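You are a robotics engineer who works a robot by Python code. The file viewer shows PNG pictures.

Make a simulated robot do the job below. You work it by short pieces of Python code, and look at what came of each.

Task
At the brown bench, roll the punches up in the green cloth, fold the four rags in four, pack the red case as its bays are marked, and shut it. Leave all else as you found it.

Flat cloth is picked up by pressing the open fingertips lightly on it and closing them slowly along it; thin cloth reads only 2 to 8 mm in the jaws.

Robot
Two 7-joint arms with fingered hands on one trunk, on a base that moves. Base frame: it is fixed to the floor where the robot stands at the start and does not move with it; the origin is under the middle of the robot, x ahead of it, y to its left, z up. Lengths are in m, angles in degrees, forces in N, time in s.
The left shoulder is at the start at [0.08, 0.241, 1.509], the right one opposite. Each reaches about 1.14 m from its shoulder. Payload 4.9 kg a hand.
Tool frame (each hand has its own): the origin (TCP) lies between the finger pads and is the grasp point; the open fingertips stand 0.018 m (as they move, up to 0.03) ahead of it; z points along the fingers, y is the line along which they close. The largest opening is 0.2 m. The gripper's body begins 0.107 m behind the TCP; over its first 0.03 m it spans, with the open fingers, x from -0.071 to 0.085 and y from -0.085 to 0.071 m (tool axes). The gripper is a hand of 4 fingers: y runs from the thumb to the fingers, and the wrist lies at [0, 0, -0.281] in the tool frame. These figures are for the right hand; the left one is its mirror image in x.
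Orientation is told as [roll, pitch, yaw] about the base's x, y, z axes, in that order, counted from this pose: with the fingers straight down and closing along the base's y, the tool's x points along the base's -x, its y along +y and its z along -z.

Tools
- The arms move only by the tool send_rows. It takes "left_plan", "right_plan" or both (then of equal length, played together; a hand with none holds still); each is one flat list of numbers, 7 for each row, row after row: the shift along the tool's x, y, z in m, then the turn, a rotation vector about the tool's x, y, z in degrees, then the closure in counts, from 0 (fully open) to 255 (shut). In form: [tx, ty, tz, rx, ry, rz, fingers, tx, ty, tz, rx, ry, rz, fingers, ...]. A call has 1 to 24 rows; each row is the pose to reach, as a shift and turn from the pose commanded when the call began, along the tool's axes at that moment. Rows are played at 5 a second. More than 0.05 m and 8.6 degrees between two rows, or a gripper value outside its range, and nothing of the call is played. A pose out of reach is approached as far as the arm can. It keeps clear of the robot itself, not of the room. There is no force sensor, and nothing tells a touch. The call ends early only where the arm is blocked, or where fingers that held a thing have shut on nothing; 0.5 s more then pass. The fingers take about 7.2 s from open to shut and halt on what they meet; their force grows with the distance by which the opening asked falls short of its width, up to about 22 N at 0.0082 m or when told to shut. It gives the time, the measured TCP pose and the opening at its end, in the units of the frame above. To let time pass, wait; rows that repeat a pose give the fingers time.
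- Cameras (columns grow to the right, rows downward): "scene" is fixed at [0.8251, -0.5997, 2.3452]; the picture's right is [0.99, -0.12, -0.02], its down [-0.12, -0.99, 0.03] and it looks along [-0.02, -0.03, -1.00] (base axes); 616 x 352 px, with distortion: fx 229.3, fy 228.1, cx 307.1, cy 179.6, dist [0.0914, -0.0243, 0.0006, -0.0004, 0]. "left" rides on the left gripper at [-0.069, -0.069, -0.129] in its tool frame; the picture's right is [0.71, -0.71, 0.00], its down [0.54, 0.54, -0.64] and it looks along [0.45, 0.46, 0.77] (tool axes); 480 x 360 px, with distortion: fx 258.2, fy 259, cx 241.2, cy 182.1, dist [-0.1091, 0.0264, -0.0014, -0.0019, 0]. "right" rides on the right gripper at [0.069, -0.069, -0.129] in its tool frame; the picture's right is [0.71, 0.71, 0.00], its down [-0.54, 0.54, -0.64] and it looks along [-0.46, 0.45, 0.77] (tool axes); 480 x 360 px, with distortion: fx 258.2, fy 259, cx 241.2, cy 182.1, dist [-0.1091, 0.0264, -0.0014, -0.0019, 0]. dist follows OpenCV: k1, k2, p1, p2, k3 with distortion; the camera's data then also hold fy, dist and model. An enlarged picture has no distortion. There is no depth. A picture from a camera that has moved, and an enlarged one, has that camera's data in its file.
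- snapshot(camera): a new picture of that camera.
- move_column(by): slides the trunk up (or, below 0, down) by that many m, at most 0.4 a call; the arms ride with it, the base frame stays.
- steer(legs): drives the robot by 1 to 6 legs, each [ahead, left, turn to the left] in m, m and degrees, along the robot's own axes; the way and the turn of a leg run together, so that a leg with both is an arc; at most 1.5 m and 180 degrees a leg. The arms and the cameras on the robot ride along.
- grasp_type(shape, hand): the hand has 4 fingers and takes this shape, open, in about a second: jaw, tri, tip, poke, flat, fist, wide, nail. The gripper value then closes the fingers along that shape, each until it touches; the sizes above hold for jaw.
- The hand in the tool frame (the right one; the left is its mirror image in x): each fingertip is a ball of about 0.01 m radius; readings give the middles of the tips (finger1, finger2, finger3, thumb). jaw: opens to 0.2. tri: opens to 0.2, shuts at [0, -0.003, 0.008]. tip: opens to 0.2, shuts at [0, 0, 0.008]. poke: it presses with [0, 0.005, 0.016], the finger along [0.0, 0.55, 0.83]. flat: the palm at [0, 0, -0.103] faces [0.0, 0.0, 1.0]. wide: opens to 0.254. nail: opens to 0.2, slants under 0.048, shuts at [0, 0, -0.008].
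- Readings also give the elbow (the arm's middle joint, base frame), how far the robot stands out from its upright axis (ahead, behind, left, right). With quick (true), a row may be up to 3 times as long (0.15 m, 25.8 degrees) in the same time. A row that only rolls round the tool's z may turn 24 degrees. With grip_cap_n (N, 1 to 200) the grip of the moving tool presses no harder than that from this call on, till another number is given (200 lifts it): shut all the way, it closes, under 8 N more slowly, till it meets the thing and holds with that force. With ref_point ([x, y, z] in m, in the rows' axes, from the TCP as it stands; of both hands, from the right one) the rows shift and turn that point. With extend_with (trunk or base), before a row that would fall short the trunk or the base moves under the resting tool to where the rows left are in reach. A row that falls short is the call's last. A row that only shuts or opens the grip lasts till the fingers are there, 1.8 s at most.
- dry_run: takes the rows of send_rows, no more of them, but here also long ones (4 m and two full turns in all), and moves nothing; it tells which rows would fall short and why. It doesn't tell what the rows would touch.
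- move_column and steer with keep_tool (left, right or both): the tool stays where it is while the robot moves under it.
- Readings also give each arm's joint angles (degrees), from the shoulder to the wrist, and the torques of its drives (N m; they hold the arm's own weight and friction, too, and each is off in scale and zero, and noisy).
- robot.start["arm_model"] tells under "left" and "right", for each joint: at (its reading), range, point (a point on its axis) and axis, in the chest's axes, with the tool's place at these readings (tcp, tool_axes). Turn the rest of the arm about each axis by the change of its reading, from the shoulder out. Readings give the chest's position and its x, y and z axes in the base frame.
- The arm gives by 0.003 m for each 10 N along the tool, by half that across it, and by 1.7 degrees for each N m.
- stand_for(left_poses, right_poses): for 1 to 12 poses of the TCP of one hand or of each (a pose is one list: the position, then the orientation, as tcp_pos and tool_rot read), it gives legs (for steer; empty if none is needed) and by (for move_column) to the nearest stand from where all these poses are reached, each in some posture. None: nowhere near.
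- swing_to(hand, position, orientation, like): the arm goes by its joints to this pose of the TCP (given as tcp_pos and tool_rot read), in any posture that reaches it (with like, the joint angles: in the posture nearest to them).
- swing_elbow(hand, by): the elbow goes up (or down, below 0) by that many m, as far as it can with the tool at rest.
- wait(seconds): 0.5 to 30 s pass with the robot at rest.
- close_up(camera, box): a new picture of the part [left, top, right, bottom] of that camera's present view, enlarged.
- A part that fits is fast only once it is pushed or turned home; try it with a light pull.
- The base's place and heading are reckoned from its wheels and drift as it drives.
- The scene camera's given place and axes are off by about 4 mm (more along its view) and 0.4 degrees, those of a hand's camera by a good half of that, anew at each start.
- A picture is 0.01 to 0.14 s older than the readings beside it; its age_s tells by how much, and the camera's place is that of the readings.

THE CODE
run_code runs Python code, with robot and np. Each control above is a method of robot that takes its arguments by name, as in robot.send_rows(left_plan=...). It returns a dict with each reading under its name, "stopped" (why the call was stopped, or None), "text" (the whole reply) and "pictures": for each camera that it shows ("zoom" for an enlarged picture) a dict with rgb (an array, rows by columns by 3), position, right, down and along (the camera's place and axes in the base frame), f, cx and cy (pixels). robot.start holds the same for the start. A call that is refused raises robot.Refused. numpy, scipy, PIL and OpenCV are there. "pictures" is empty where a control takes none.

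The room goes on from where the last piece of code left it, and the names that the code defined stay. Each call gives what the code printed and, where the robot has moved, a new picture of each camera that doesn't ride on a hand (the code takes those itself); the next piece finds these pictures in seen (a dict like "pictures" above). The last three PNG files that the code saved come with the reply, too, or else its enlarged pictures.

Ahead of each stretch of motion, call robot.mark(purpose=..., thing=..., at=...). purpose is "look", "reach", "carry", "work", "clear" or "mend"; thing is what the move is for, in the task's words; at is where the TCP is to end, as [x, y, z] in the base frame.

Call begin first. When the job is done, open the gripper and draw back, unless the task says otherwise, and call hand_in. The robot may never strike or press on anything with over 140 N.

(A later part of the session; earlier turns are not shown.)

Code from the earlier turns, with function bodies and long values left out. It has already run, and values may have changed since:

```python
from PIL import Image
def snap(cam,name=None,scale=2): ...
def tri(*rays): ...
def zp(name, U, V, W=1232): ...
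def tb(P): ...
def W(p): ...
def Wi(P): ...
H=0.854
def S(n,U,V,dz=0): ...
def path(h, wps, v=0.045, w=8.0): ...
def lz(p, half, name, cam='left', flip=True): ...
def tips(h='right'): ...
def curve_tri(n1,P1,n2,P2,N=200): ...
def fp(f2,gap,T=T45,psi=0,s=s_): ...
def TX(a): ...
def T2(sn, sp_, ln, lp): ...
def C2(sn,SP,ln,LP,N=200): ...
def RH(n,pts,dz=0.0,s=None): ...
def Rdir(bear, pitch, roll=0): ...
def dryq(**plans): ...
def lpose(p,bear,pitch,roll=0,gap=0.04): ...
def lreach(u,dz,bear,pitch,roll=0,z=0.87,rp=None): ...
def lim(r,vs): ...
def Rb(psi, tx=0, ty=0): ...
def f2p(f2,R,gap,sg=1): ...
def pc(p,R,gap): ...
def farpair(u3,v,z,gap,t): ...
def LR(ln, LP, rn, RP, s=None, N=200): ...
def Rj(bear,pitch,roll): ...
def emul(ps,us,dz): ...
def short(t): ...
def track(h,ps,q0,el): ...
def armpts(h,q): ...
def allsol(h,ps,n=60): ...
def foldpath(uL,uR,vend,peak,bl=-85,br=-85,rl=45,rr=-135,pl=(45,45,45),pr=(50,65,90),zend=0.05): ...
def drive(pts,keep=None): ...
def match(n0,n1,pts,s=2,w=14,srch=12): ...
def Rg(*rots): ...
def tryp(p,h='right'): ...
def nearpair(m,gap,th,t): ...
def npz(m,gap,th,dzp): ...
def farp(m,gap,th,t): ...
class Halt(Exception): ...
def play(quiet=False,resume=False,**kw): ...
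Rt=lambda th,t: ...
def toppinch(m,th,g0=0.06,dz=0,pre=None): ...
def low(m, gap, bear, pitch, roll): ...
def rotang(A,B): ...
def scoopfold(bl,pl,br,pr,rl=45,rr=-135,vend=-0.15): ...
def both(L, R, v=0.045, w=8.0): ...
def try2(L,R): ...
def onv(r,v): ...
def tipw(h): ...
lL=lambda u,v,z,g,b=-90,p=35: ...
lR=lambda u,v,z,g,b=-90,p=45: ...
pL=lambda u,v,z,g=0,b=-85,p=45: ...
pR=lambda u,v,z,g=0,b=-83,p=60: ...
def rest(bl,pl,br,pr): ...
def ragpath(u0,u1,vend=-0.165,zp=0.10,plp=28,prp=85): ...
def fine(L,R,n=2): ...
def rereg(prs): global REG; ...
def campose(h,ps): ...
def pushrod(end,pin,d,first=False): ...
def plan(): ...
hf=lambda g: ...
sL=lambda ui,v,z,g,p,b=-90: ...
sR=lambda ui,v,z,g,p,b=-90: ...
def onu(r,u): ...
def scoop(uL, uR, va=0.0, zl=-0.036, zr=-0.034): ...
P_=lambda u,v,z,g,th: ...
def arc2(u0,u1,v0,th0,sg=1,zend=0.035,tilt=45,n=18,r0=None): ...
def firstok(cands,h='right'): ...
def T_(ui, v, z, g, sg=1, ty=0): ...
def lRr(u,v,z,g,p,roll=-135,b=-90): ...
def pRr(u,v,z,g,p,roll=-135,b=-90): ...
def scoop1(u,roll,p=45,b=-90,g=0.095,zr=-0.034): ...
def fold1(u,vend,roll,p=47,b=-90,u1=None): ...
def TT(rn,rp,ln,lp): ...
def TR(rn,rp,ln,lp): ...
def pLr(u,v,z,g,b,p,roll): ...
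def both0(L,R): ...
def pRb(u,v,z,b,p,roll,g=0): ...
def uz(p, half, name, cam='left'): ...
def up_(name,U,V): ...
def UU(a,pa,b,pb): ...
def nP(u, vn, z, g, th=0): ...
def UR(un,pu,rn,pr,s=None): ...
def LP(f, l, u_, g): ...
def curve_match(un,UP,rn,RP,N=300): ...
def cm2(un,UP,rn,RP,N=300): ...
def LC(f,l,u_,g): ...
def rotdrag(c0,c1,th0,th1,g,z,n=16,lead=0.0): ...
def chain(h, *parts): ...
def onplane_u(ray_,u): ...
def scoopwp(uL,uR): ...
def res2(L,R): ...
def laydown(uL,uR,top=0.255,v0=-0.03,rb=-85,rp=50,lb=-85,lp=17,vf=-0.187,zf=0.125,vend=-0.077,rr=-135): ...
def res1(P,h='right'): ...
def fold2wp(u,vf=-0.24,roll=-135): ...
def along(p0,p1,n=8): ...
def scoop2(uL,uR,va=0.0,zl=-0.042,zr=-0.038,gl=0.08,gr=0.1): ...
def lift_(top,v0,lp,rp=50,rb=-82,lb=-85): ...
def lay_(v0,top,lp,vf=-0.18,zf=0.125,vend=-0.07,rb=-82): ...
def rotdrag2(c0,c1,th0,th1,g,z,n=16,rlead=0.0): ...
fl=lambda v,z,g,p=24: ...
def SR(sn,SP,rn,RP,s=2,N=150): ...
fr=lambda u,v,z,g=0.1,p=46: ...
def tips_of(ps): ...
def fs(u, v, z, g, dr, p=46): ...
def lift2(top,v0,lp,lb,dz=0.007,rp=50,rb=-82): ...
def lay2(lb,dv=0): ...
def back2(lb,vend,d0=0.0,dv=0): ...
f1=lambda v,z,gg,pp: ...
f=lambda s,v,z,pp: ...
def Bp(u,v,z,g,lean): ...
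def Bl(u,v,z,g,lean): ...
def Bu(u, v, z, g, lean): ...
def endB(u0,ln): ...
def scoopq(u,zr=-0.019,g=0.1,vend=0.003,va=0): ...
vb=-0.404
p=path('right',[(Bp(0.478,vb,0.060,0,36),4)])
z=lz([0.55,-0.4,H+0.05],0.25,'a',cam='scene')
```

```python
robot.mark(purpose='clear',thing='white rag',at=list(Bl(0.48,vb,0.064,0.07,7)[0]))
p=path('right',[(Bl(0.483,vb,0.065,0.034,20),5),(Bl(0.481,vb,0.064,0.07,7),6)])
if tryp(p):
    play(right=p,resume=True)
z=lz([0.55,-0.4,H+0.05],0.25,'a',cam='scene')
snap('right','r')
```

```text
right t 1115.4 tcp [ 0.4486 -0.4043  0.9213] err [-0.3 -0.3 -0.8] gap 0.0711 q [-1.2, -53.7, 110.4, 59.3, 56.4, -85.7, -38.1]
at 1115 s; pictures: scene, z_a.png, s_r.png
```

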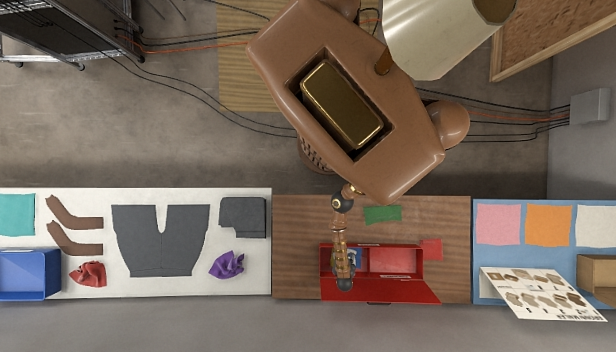

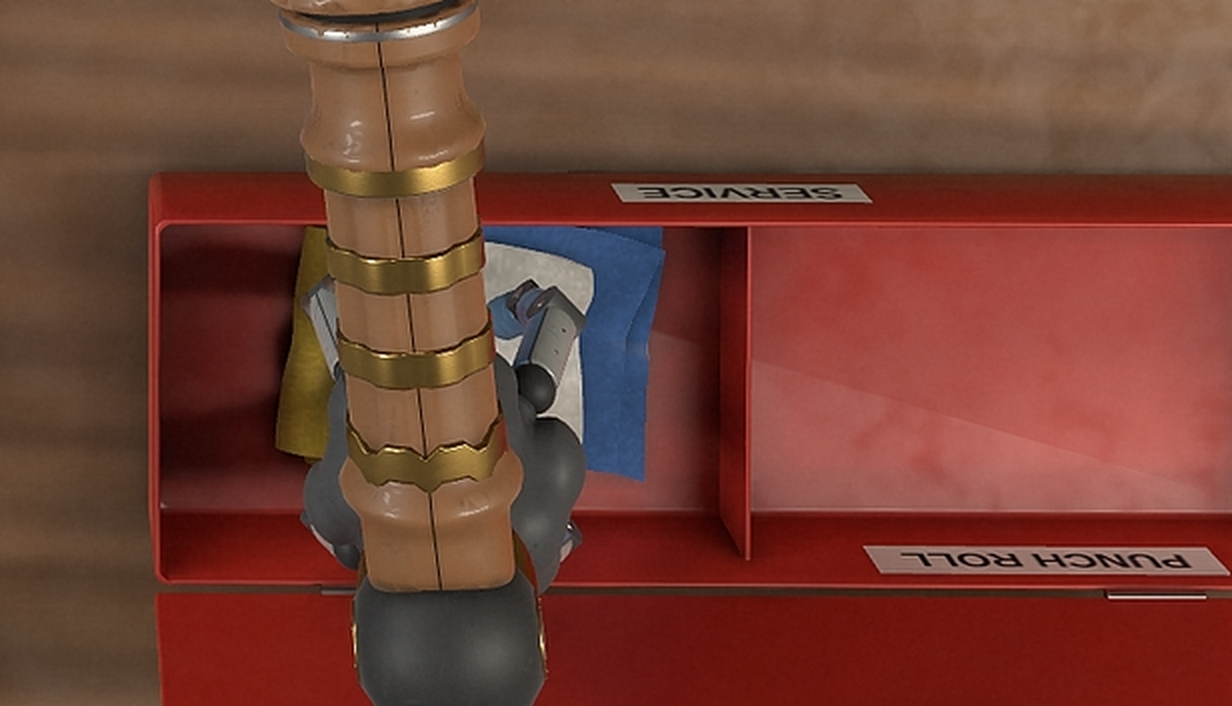

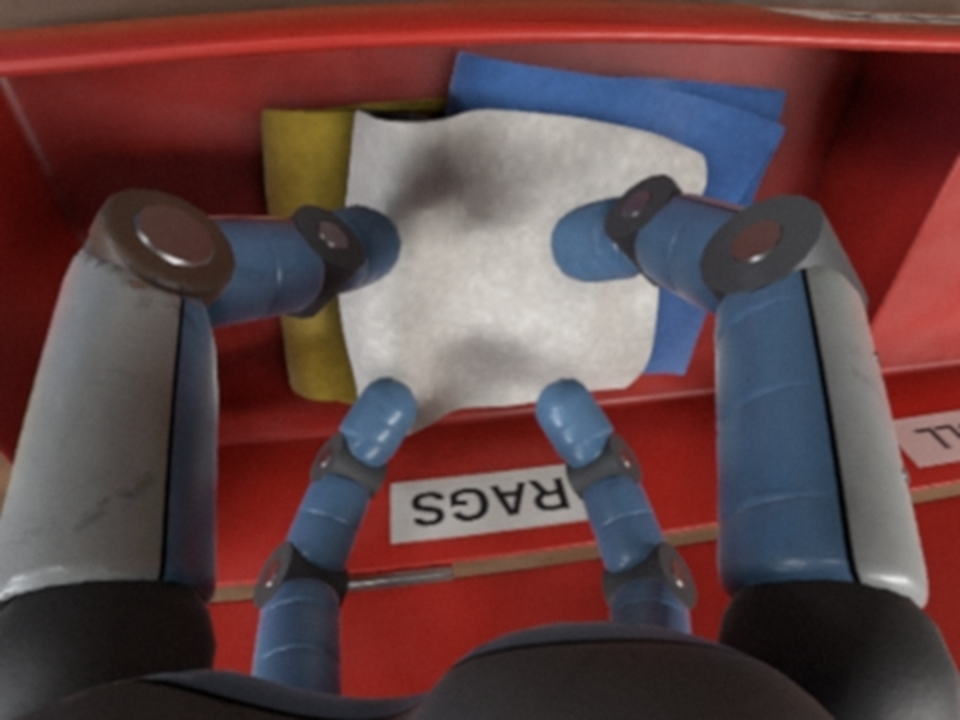

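```python
robot.mark(purpose='clear',thing='white rag',at=list(Bp(0.47,-0.385,0.17,0.07,3)[0]))
p=path('right',[(Bp(0.451,vb,0.11,0.07,6),2),(Bp(0.47,-0.385,0.17,0.07,3),2)])
if tryp(p):
    play(right=p,resume=True)
snap('right','r')
z=lz([0.47,-0.41,H+0.04],0.13,'b',cam='right',flip=False)
z=lz([1.0,-0.35,H],0.2,'a',cam='scene')
```

```text
right t 1116.8 tcp [ 0.4696 -0.3855  1.0306] err [-0.  -0.5 -1.4] gap 0.0711 q [3.5, -57.1, 108.7, 77.8, 56.1, -97.5, -26.6]
at 1117 s; pictures: scene, s_r.png, z_b.png, z_a.png
```

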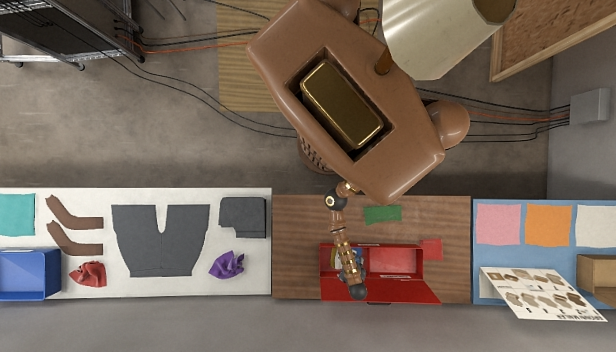

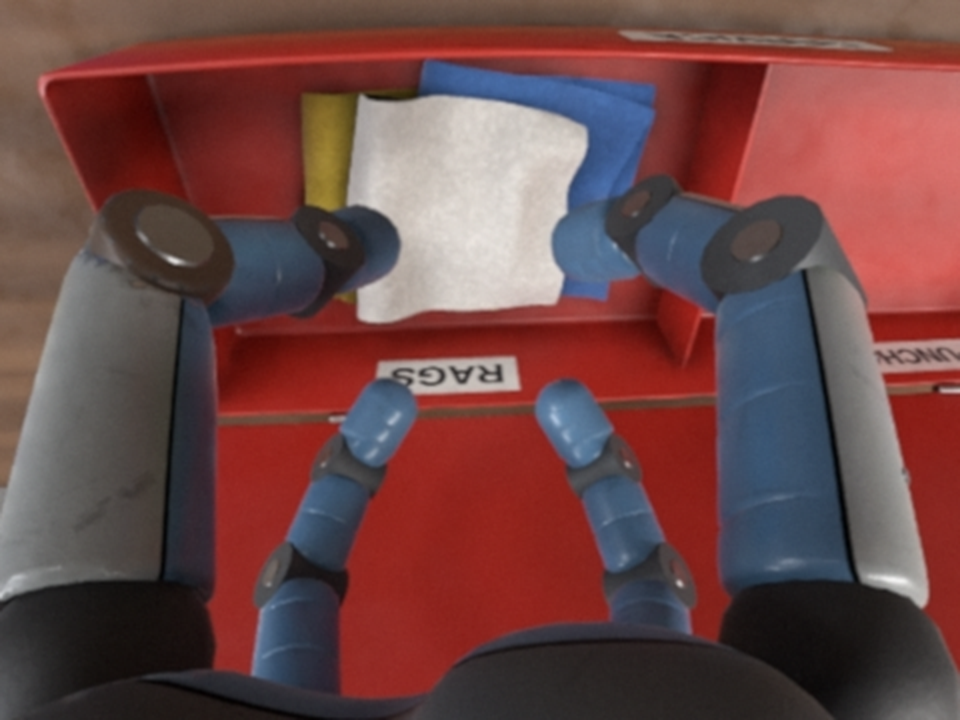

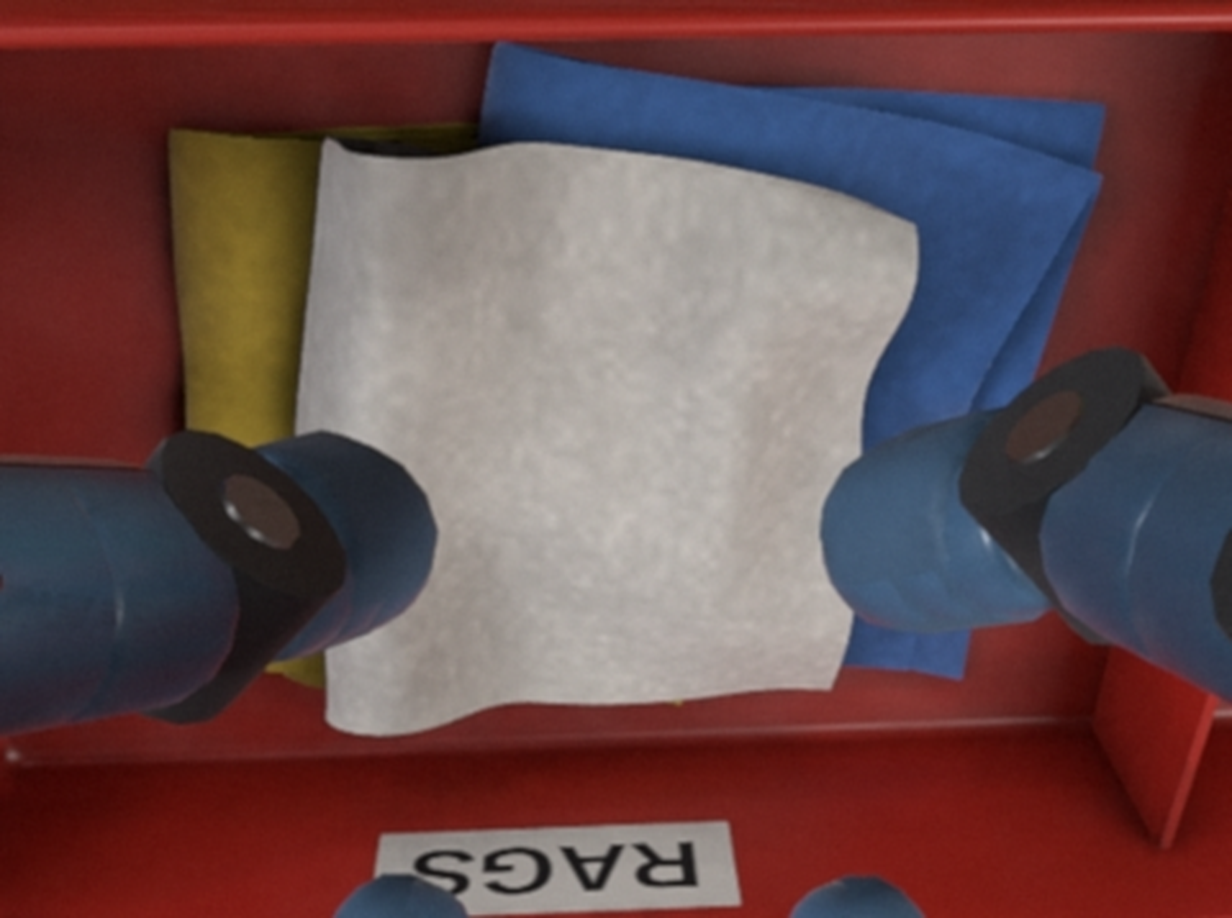

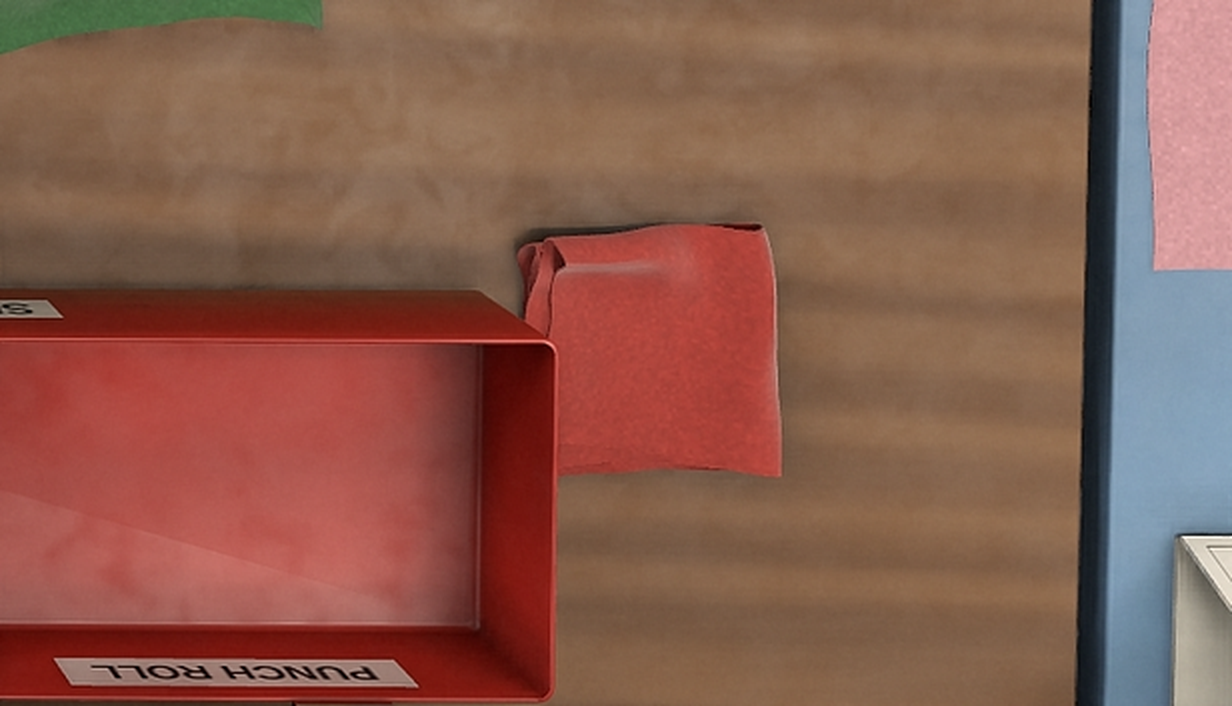

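```python
for q in [(520,245),(765,228),(780,475),(560,473)]:print(S('a',q[0],q[1],0.01).round(4))
robot.mark(purpose='reach',thing='red rag',at=list(P_(1.003,-0.347,0.0088,0.07,-90)[0]))
p1=path('right',[Bp(0.70,-0.37,0.165,0.07,0)])
print(np.abs(Bp(0.7,-0.37,0.165,0.07,0)[1]-P_(0.7,-0.37,0.165,0.07,-90)[1]).max())
if tryp(p1):
    play(right=p1)
snap('right','r')
z=lz([0.52,-0.40,H+0.03],0.11,'b',cam='right',flip=False)
```

```text
[ 0.9339 -0.2849  0.864 ]
[ 1.0644 -0.2749  0.864 ]
[ 1.0751 -0.4092  0.864 ]
[ 0.9574 -0.409   0.864 ]
1.1102230246251565e-16
right t 1118.9 tcp [ 0.7006 -0.3706  1.0259] err [ 0.5 -0.7 -1.1] gap 0.0714 q [-13.1, -53.7, 108.0, 85.1, 51.5, -101.2, -4.3]
at 1119 s; pictures: scene, s_r.png, z_b.png
```

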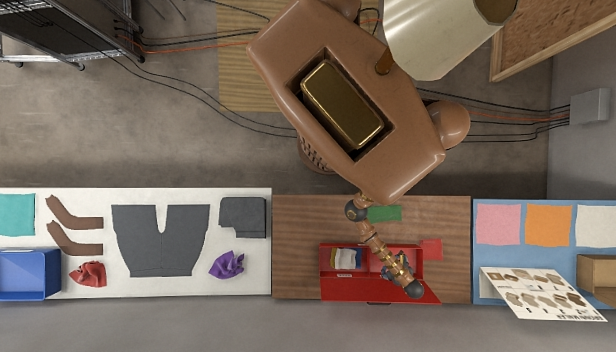

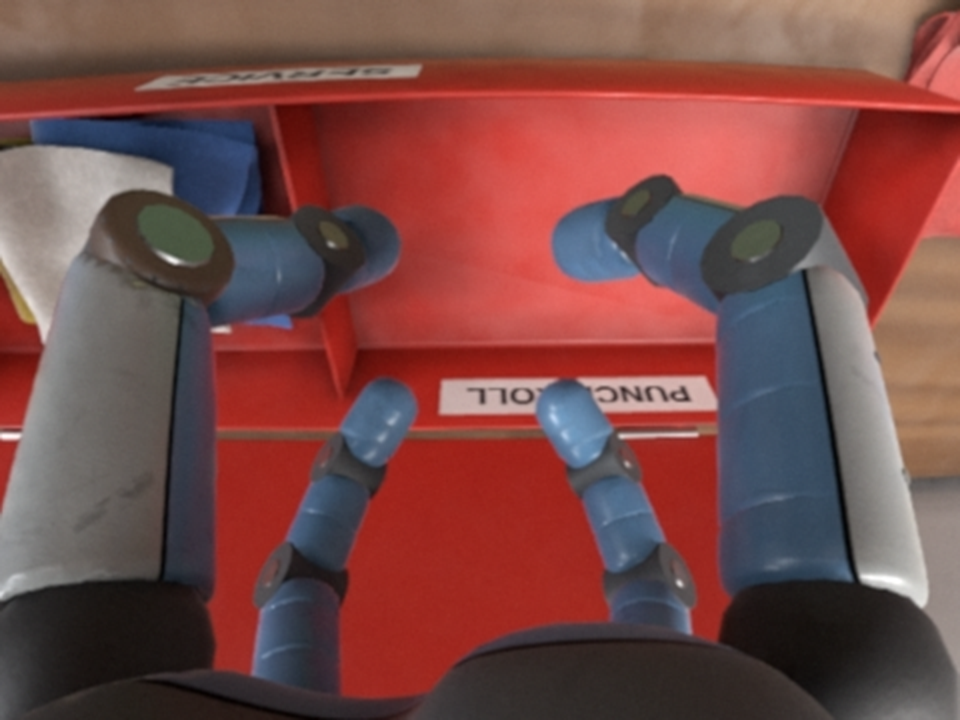

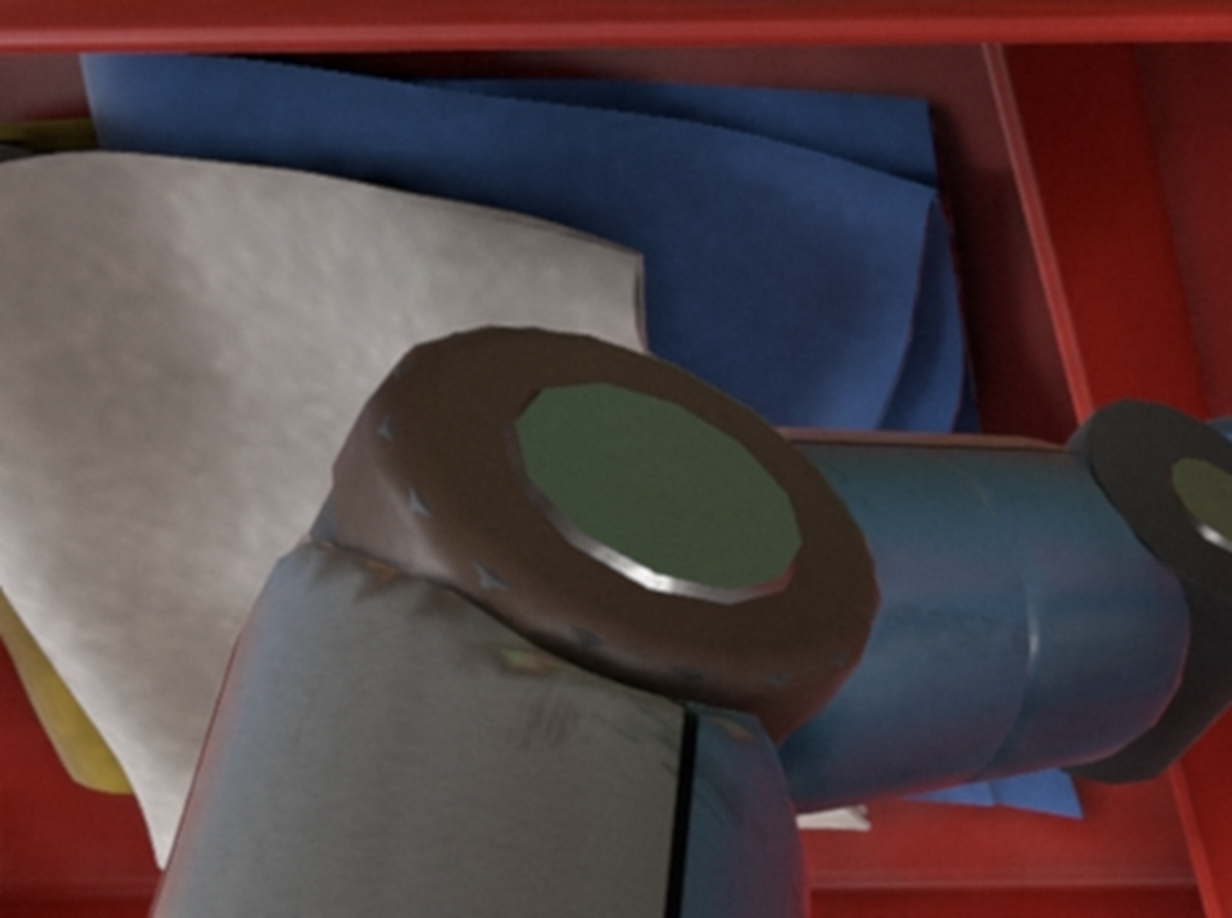

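```python
z=lz([0.48,-0.41,H+0.03],0.1,'a',cam='scene')
z=lz([0.53,-0.36,H+0.03],0.04,'b',cam='right',flip=False)
```

```text
at 1119 s; pictures: z_a.png, z_b.png
```

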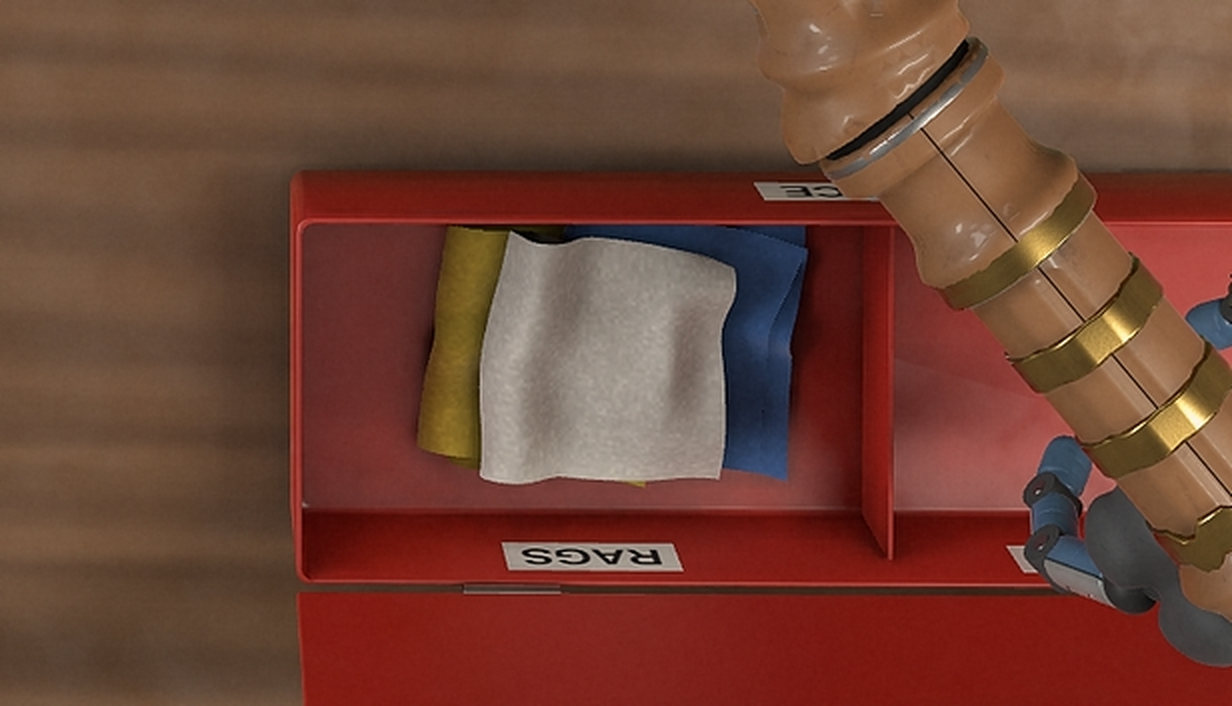

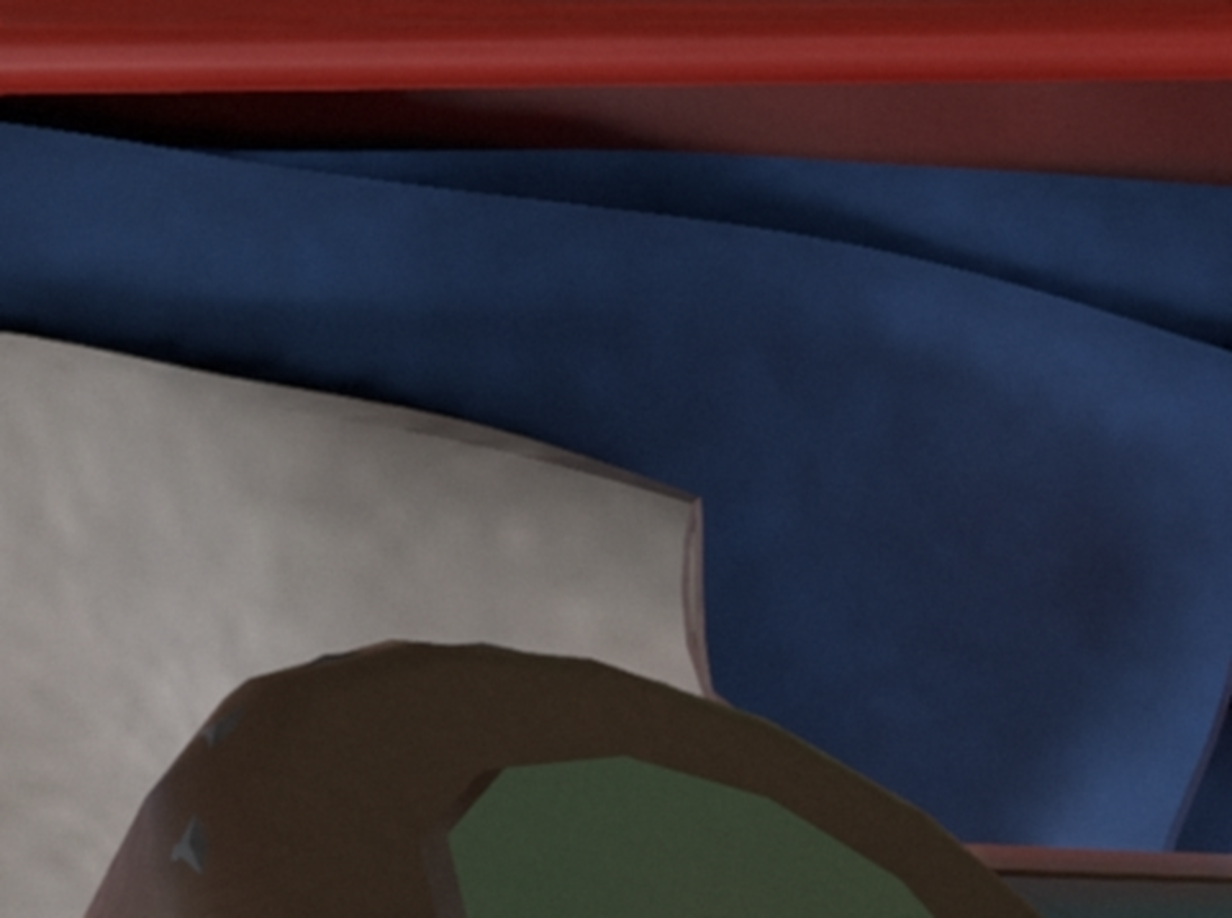

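```python
robot.mark(purpose='look',thing='white rag in the RAGS bay',at=list(Bp(0.78,-0.38,0.135,0.07,-50)[0]))
p=firstok([[Bp(0.78,-0.385,0.135,0.07,-52)],[Bp(0.8,-0.385,0.135,0.07,-42)]])
play(right=p)
snap('right','r')
z=uz([0.51,-0.40,H+0.03],0.085,'b',cam='right')
```

```text
cand 0 7
right t 1120.8 tcp [ 0.7866 -0.3863  0.9931] err [ 0.1 -1.3 -0.8] gap 0.0714 q [-56.7, -64.0, 92.6, 38.1, 37.9, -111.7, 3.5]
at 1121 s; pictures: scene, s_r.png, z_b.png
```

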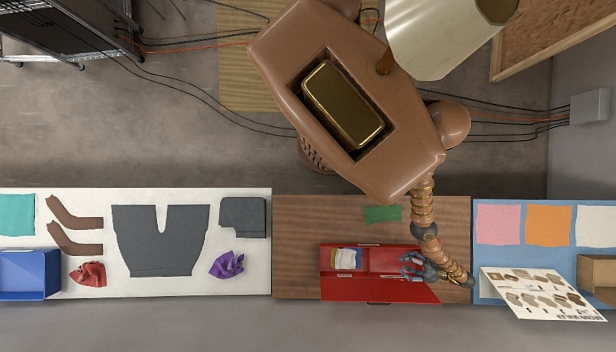

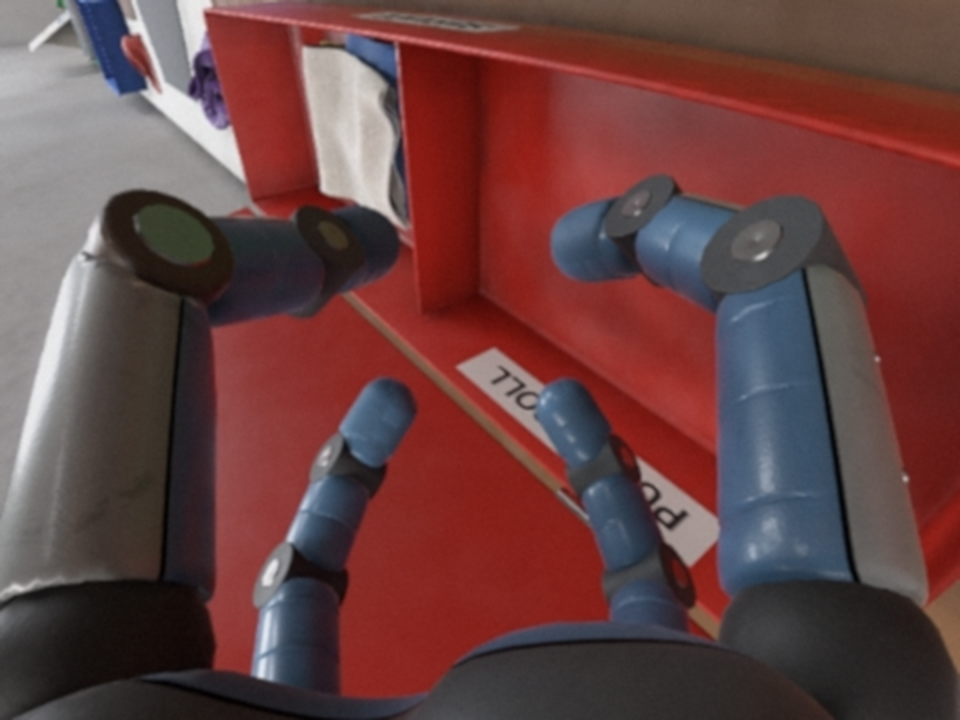

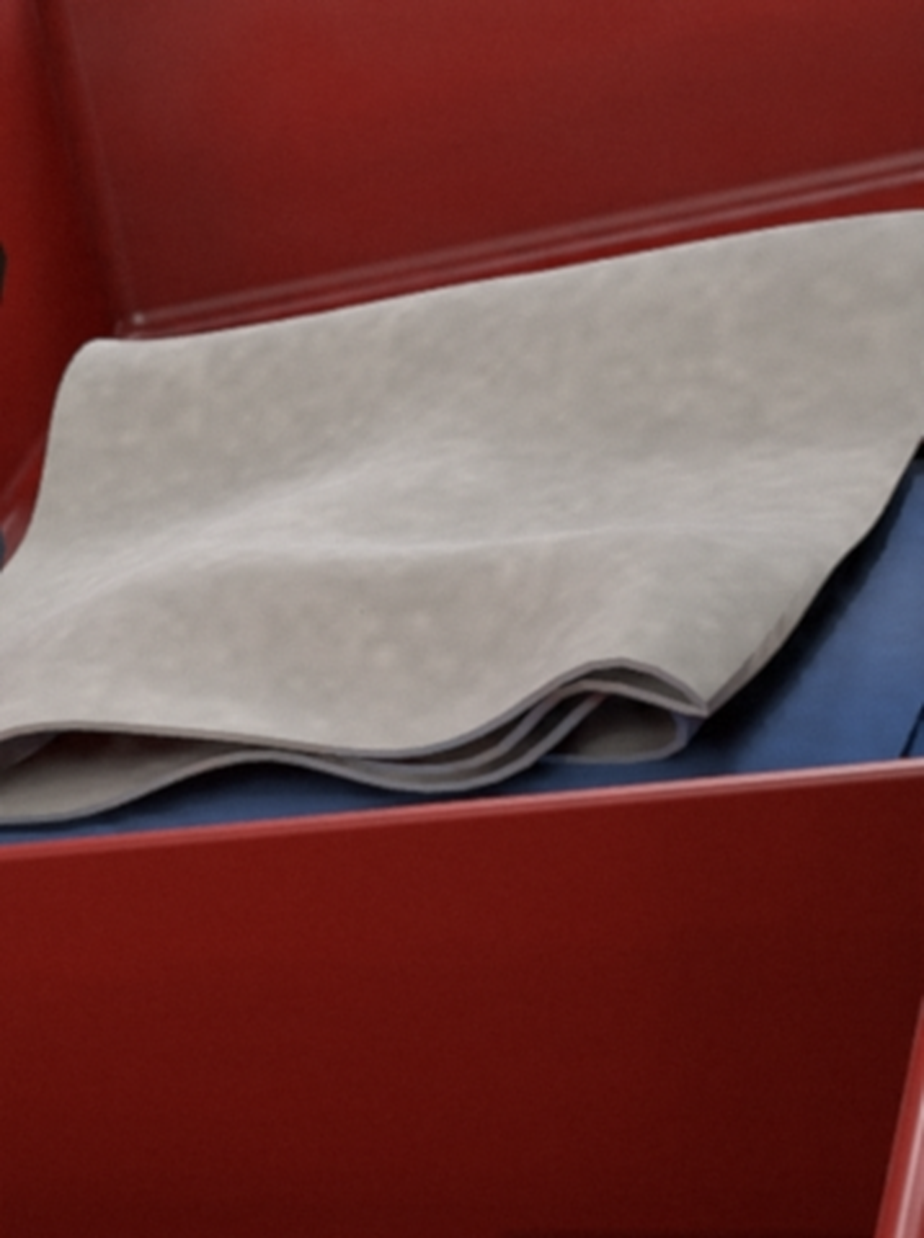

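```python
z=uz([0.535,-0.375,H+0.03],0.03,'b',cam='right')
z=uz([0.535,-0.45,H+0.025],0.03,'c',cam='right')
```

```text
at 1121 s; pictures: z_b.png, z_c.png
```

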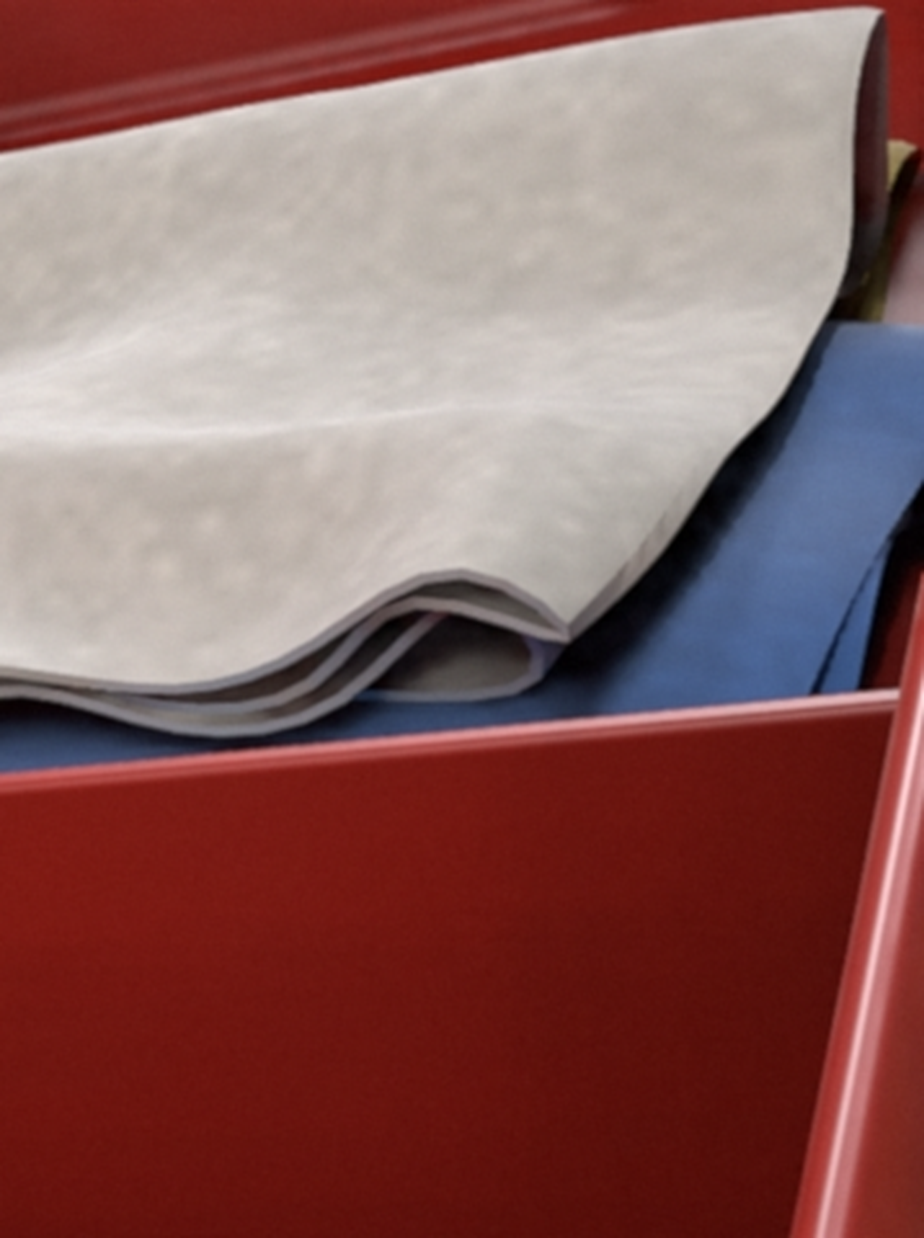

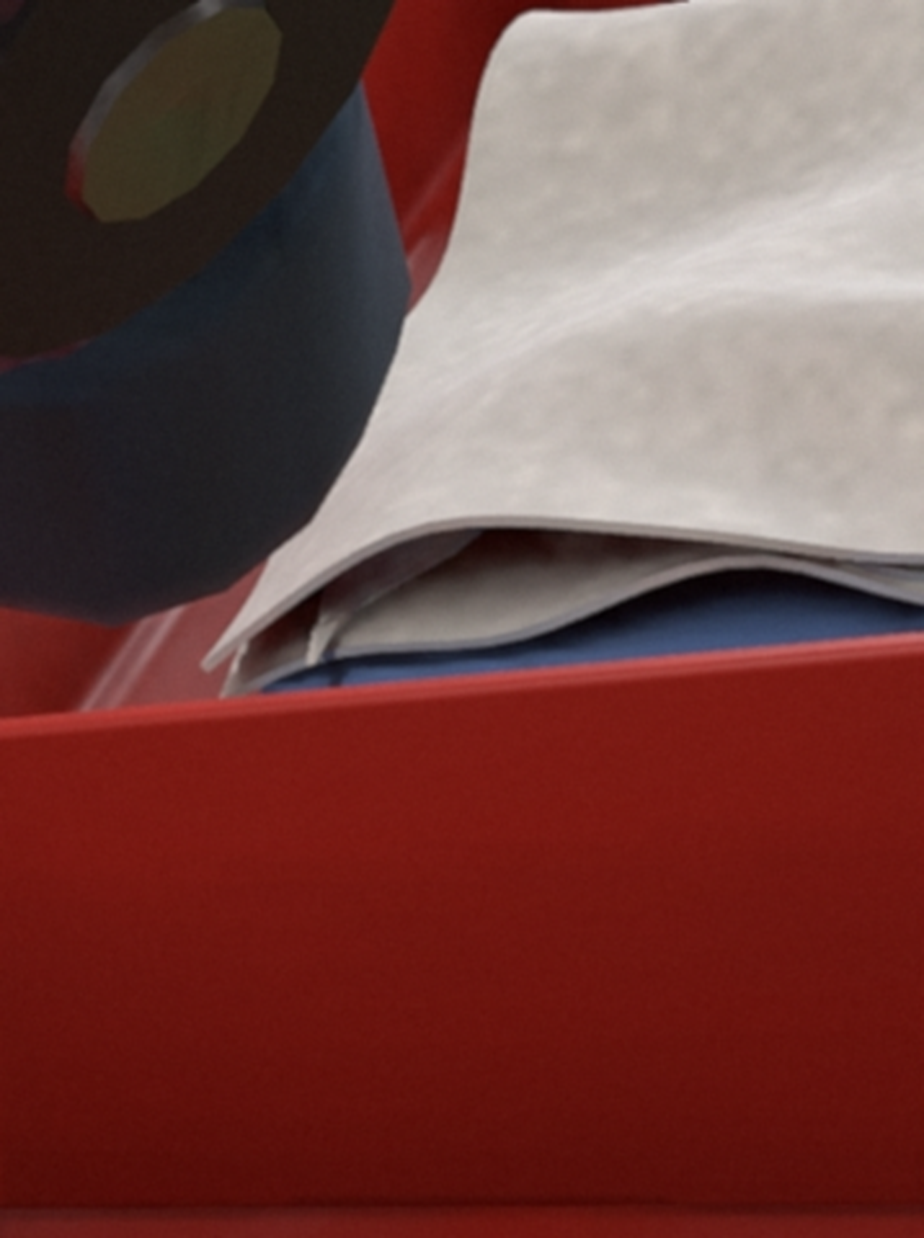

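```python
def SU(sn,sp_,un,pu):
    o,d=zp(sn,*sp_);a=W(tb(o));b=W(tb(o+d));X,e=tri((a,b-a),up_(un,*pu));X=Wi(X)-[0,0,H];print(X.round(4),round(e[0],4));return X
SU('a',(515,233),'b',(875,10));SU('a',(735,270),'b',(568,635));SU('a',(495,482),'c',(520,15))
robot.mark(purpose='reach',thing='red rag',at=list(P_(1.003,-0.347,0.0088,0.07,-90)[0]))
p=firstok([[Bp(0.96,-0.36,0.14,0.07,-15),P_(1.003,-0.347,0.10,0.07,-90),P_(1.003,-0.347,0.06,0.07,-90)]])
play(right=p)
snap('right','r')
```

```text
[ 0.4193 -0.3426  0.0391] 0.0068
[ 0.5368 -0.3609  0.0288] 0.0029
[ 0.4099 -0.471   0.0431] 0.0042
cand 0 8
right t 1123.0 tcp [ 1.0036 -0.3473  0.9208] err [ 0.6 -0.4 -1.2] gap 0.0714 q [-49.8, -54.0, 111.3, 57.9, 49.0, -86.2, 9.4]
at 1123 s; pictures: scene, s_r.png
```

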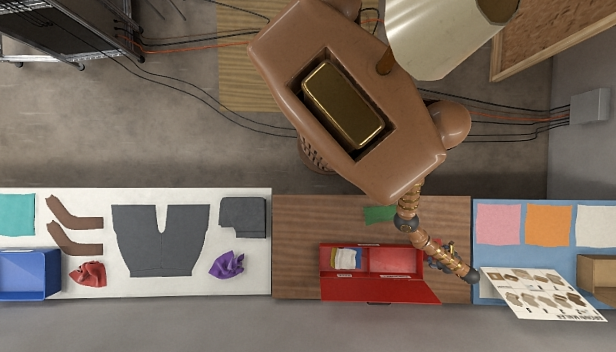

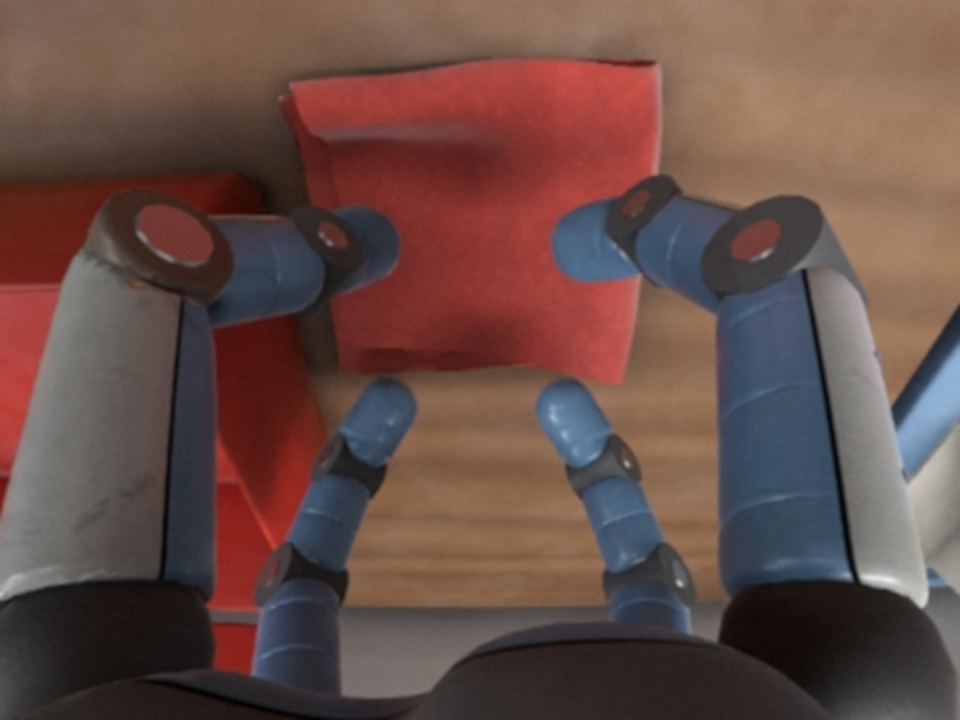

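```python
o=RH('r',[(290,85,0.018),(660,62,0.018),(622,383,0.015),(342,370,0.004)],0,2)
c0=(1.0,-0.349)
pr=path('right',[(P_(c0[0],c0[1],0.025,0.07,-90),2),(P_(c0[0],c0[1],0.0088,0.07,-90),3)])
d1=rotdrag2(c0,(1.0,-0.24),-90,-75,0.07,0.0088,n=8)
d2=rotdrag2((1.0,-0.24),(0.96,-0.10),-75,0,0.07,0.0088,n=14)
print(tryp(pr+d1[1::2]+d2[1::2]+[P_(0.95,-0.045,0.0088,0.07,0)]))
```

```text
(290, 85, 0.018) [ 0.9435 -0.2823]
(660, 62, 0.018) [ 1.0598 -0.2757]
(622, 383, 0.015) [ 1.0705 -0.4118]
(342, 370, 0.004) [ 0.9352 -0.4131]
True
at 1123 s; pictures: scene
```

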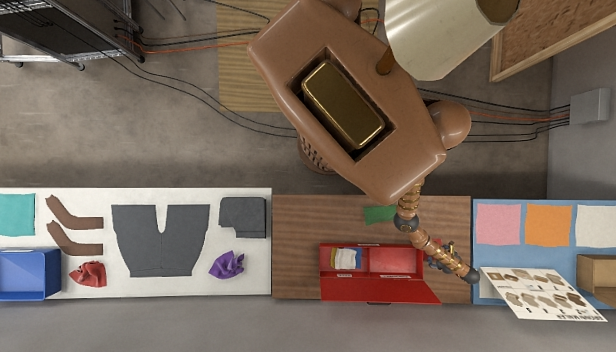

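```python
robot.mark(purpose='carry',thing='red rag to the bench edge for picking up',at=list(P_(0.95,-0.045,0.0088,0.07,0)[0]))
pr=path('right',[(P_(c0[0],c0[1],0.025,0.07,-85.5),2),(P_(c0[0],c0[1],0.0088,0.07,-85.5),3)])
d1=rotdrag2(c0,(1.0,-0.24),-85.5,-70,0.07,0.0088,n=8)
play(right=pr+d1,resume=True)
snap('right','r')
```

```text
right t 1126.1 tcp [ 1.0012 -0.2417  0.8732] err [ 0.9 -1.8  2.4] gap 0.0696 q [-41.3, -45.6, 101.5, 75.4, 43.9, -87.4, 0.4]
at 1126 s; pictures: scene, s_r.png
```

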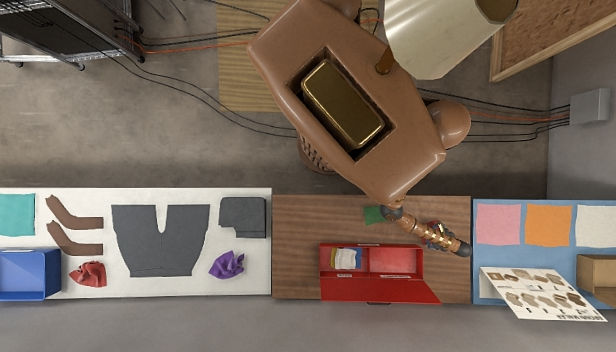

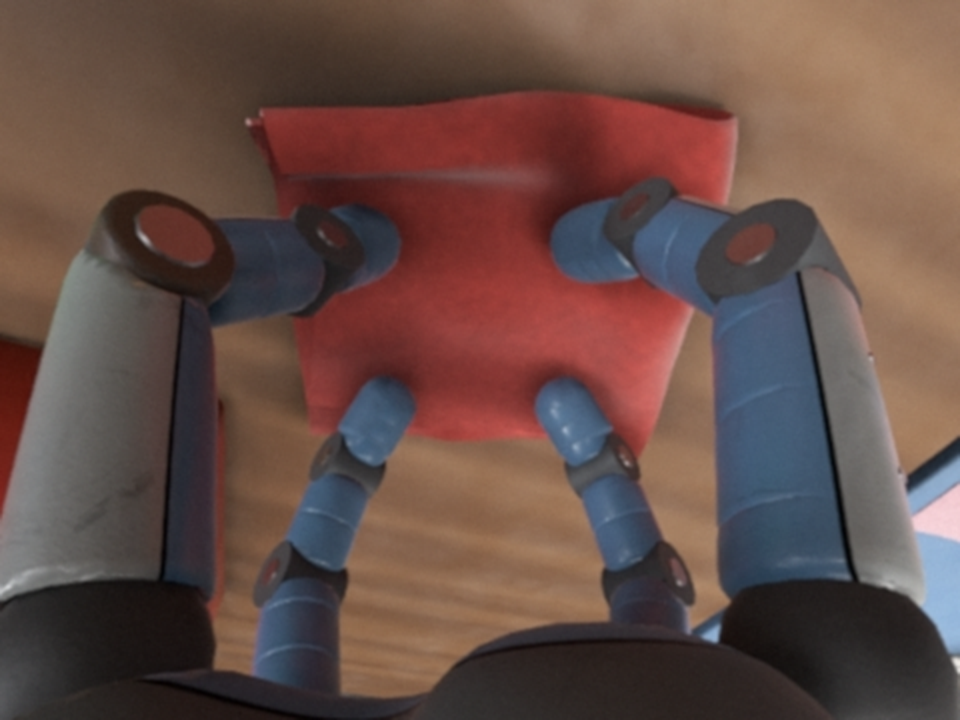

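```python
d2=rotdrag2((1.0,-0.24),(0.955,-0.085),-70,0,0.07,0.0088,n=14)
d3=rotdrag2((0.955,-0.085),(0.95,-0.048),0,0,0.07,0.0088,n=3)
play(right=d2+d3,resume=True)
snap('right','r')
z=lz([0.95,0.0,H],0.12,'b',cam='left')
```

```text
right t 1129.9 tcp [ 0.9509 -0.0495  0.873 ] err [ 0.8 -1.6  2.2] gap 0.069 q [-23.1, -47.2, 71.6, 106.8, 43.5, -88.2, -44.6]
at 1130 s; pictures: scene, s_r.png, z_b.png
```

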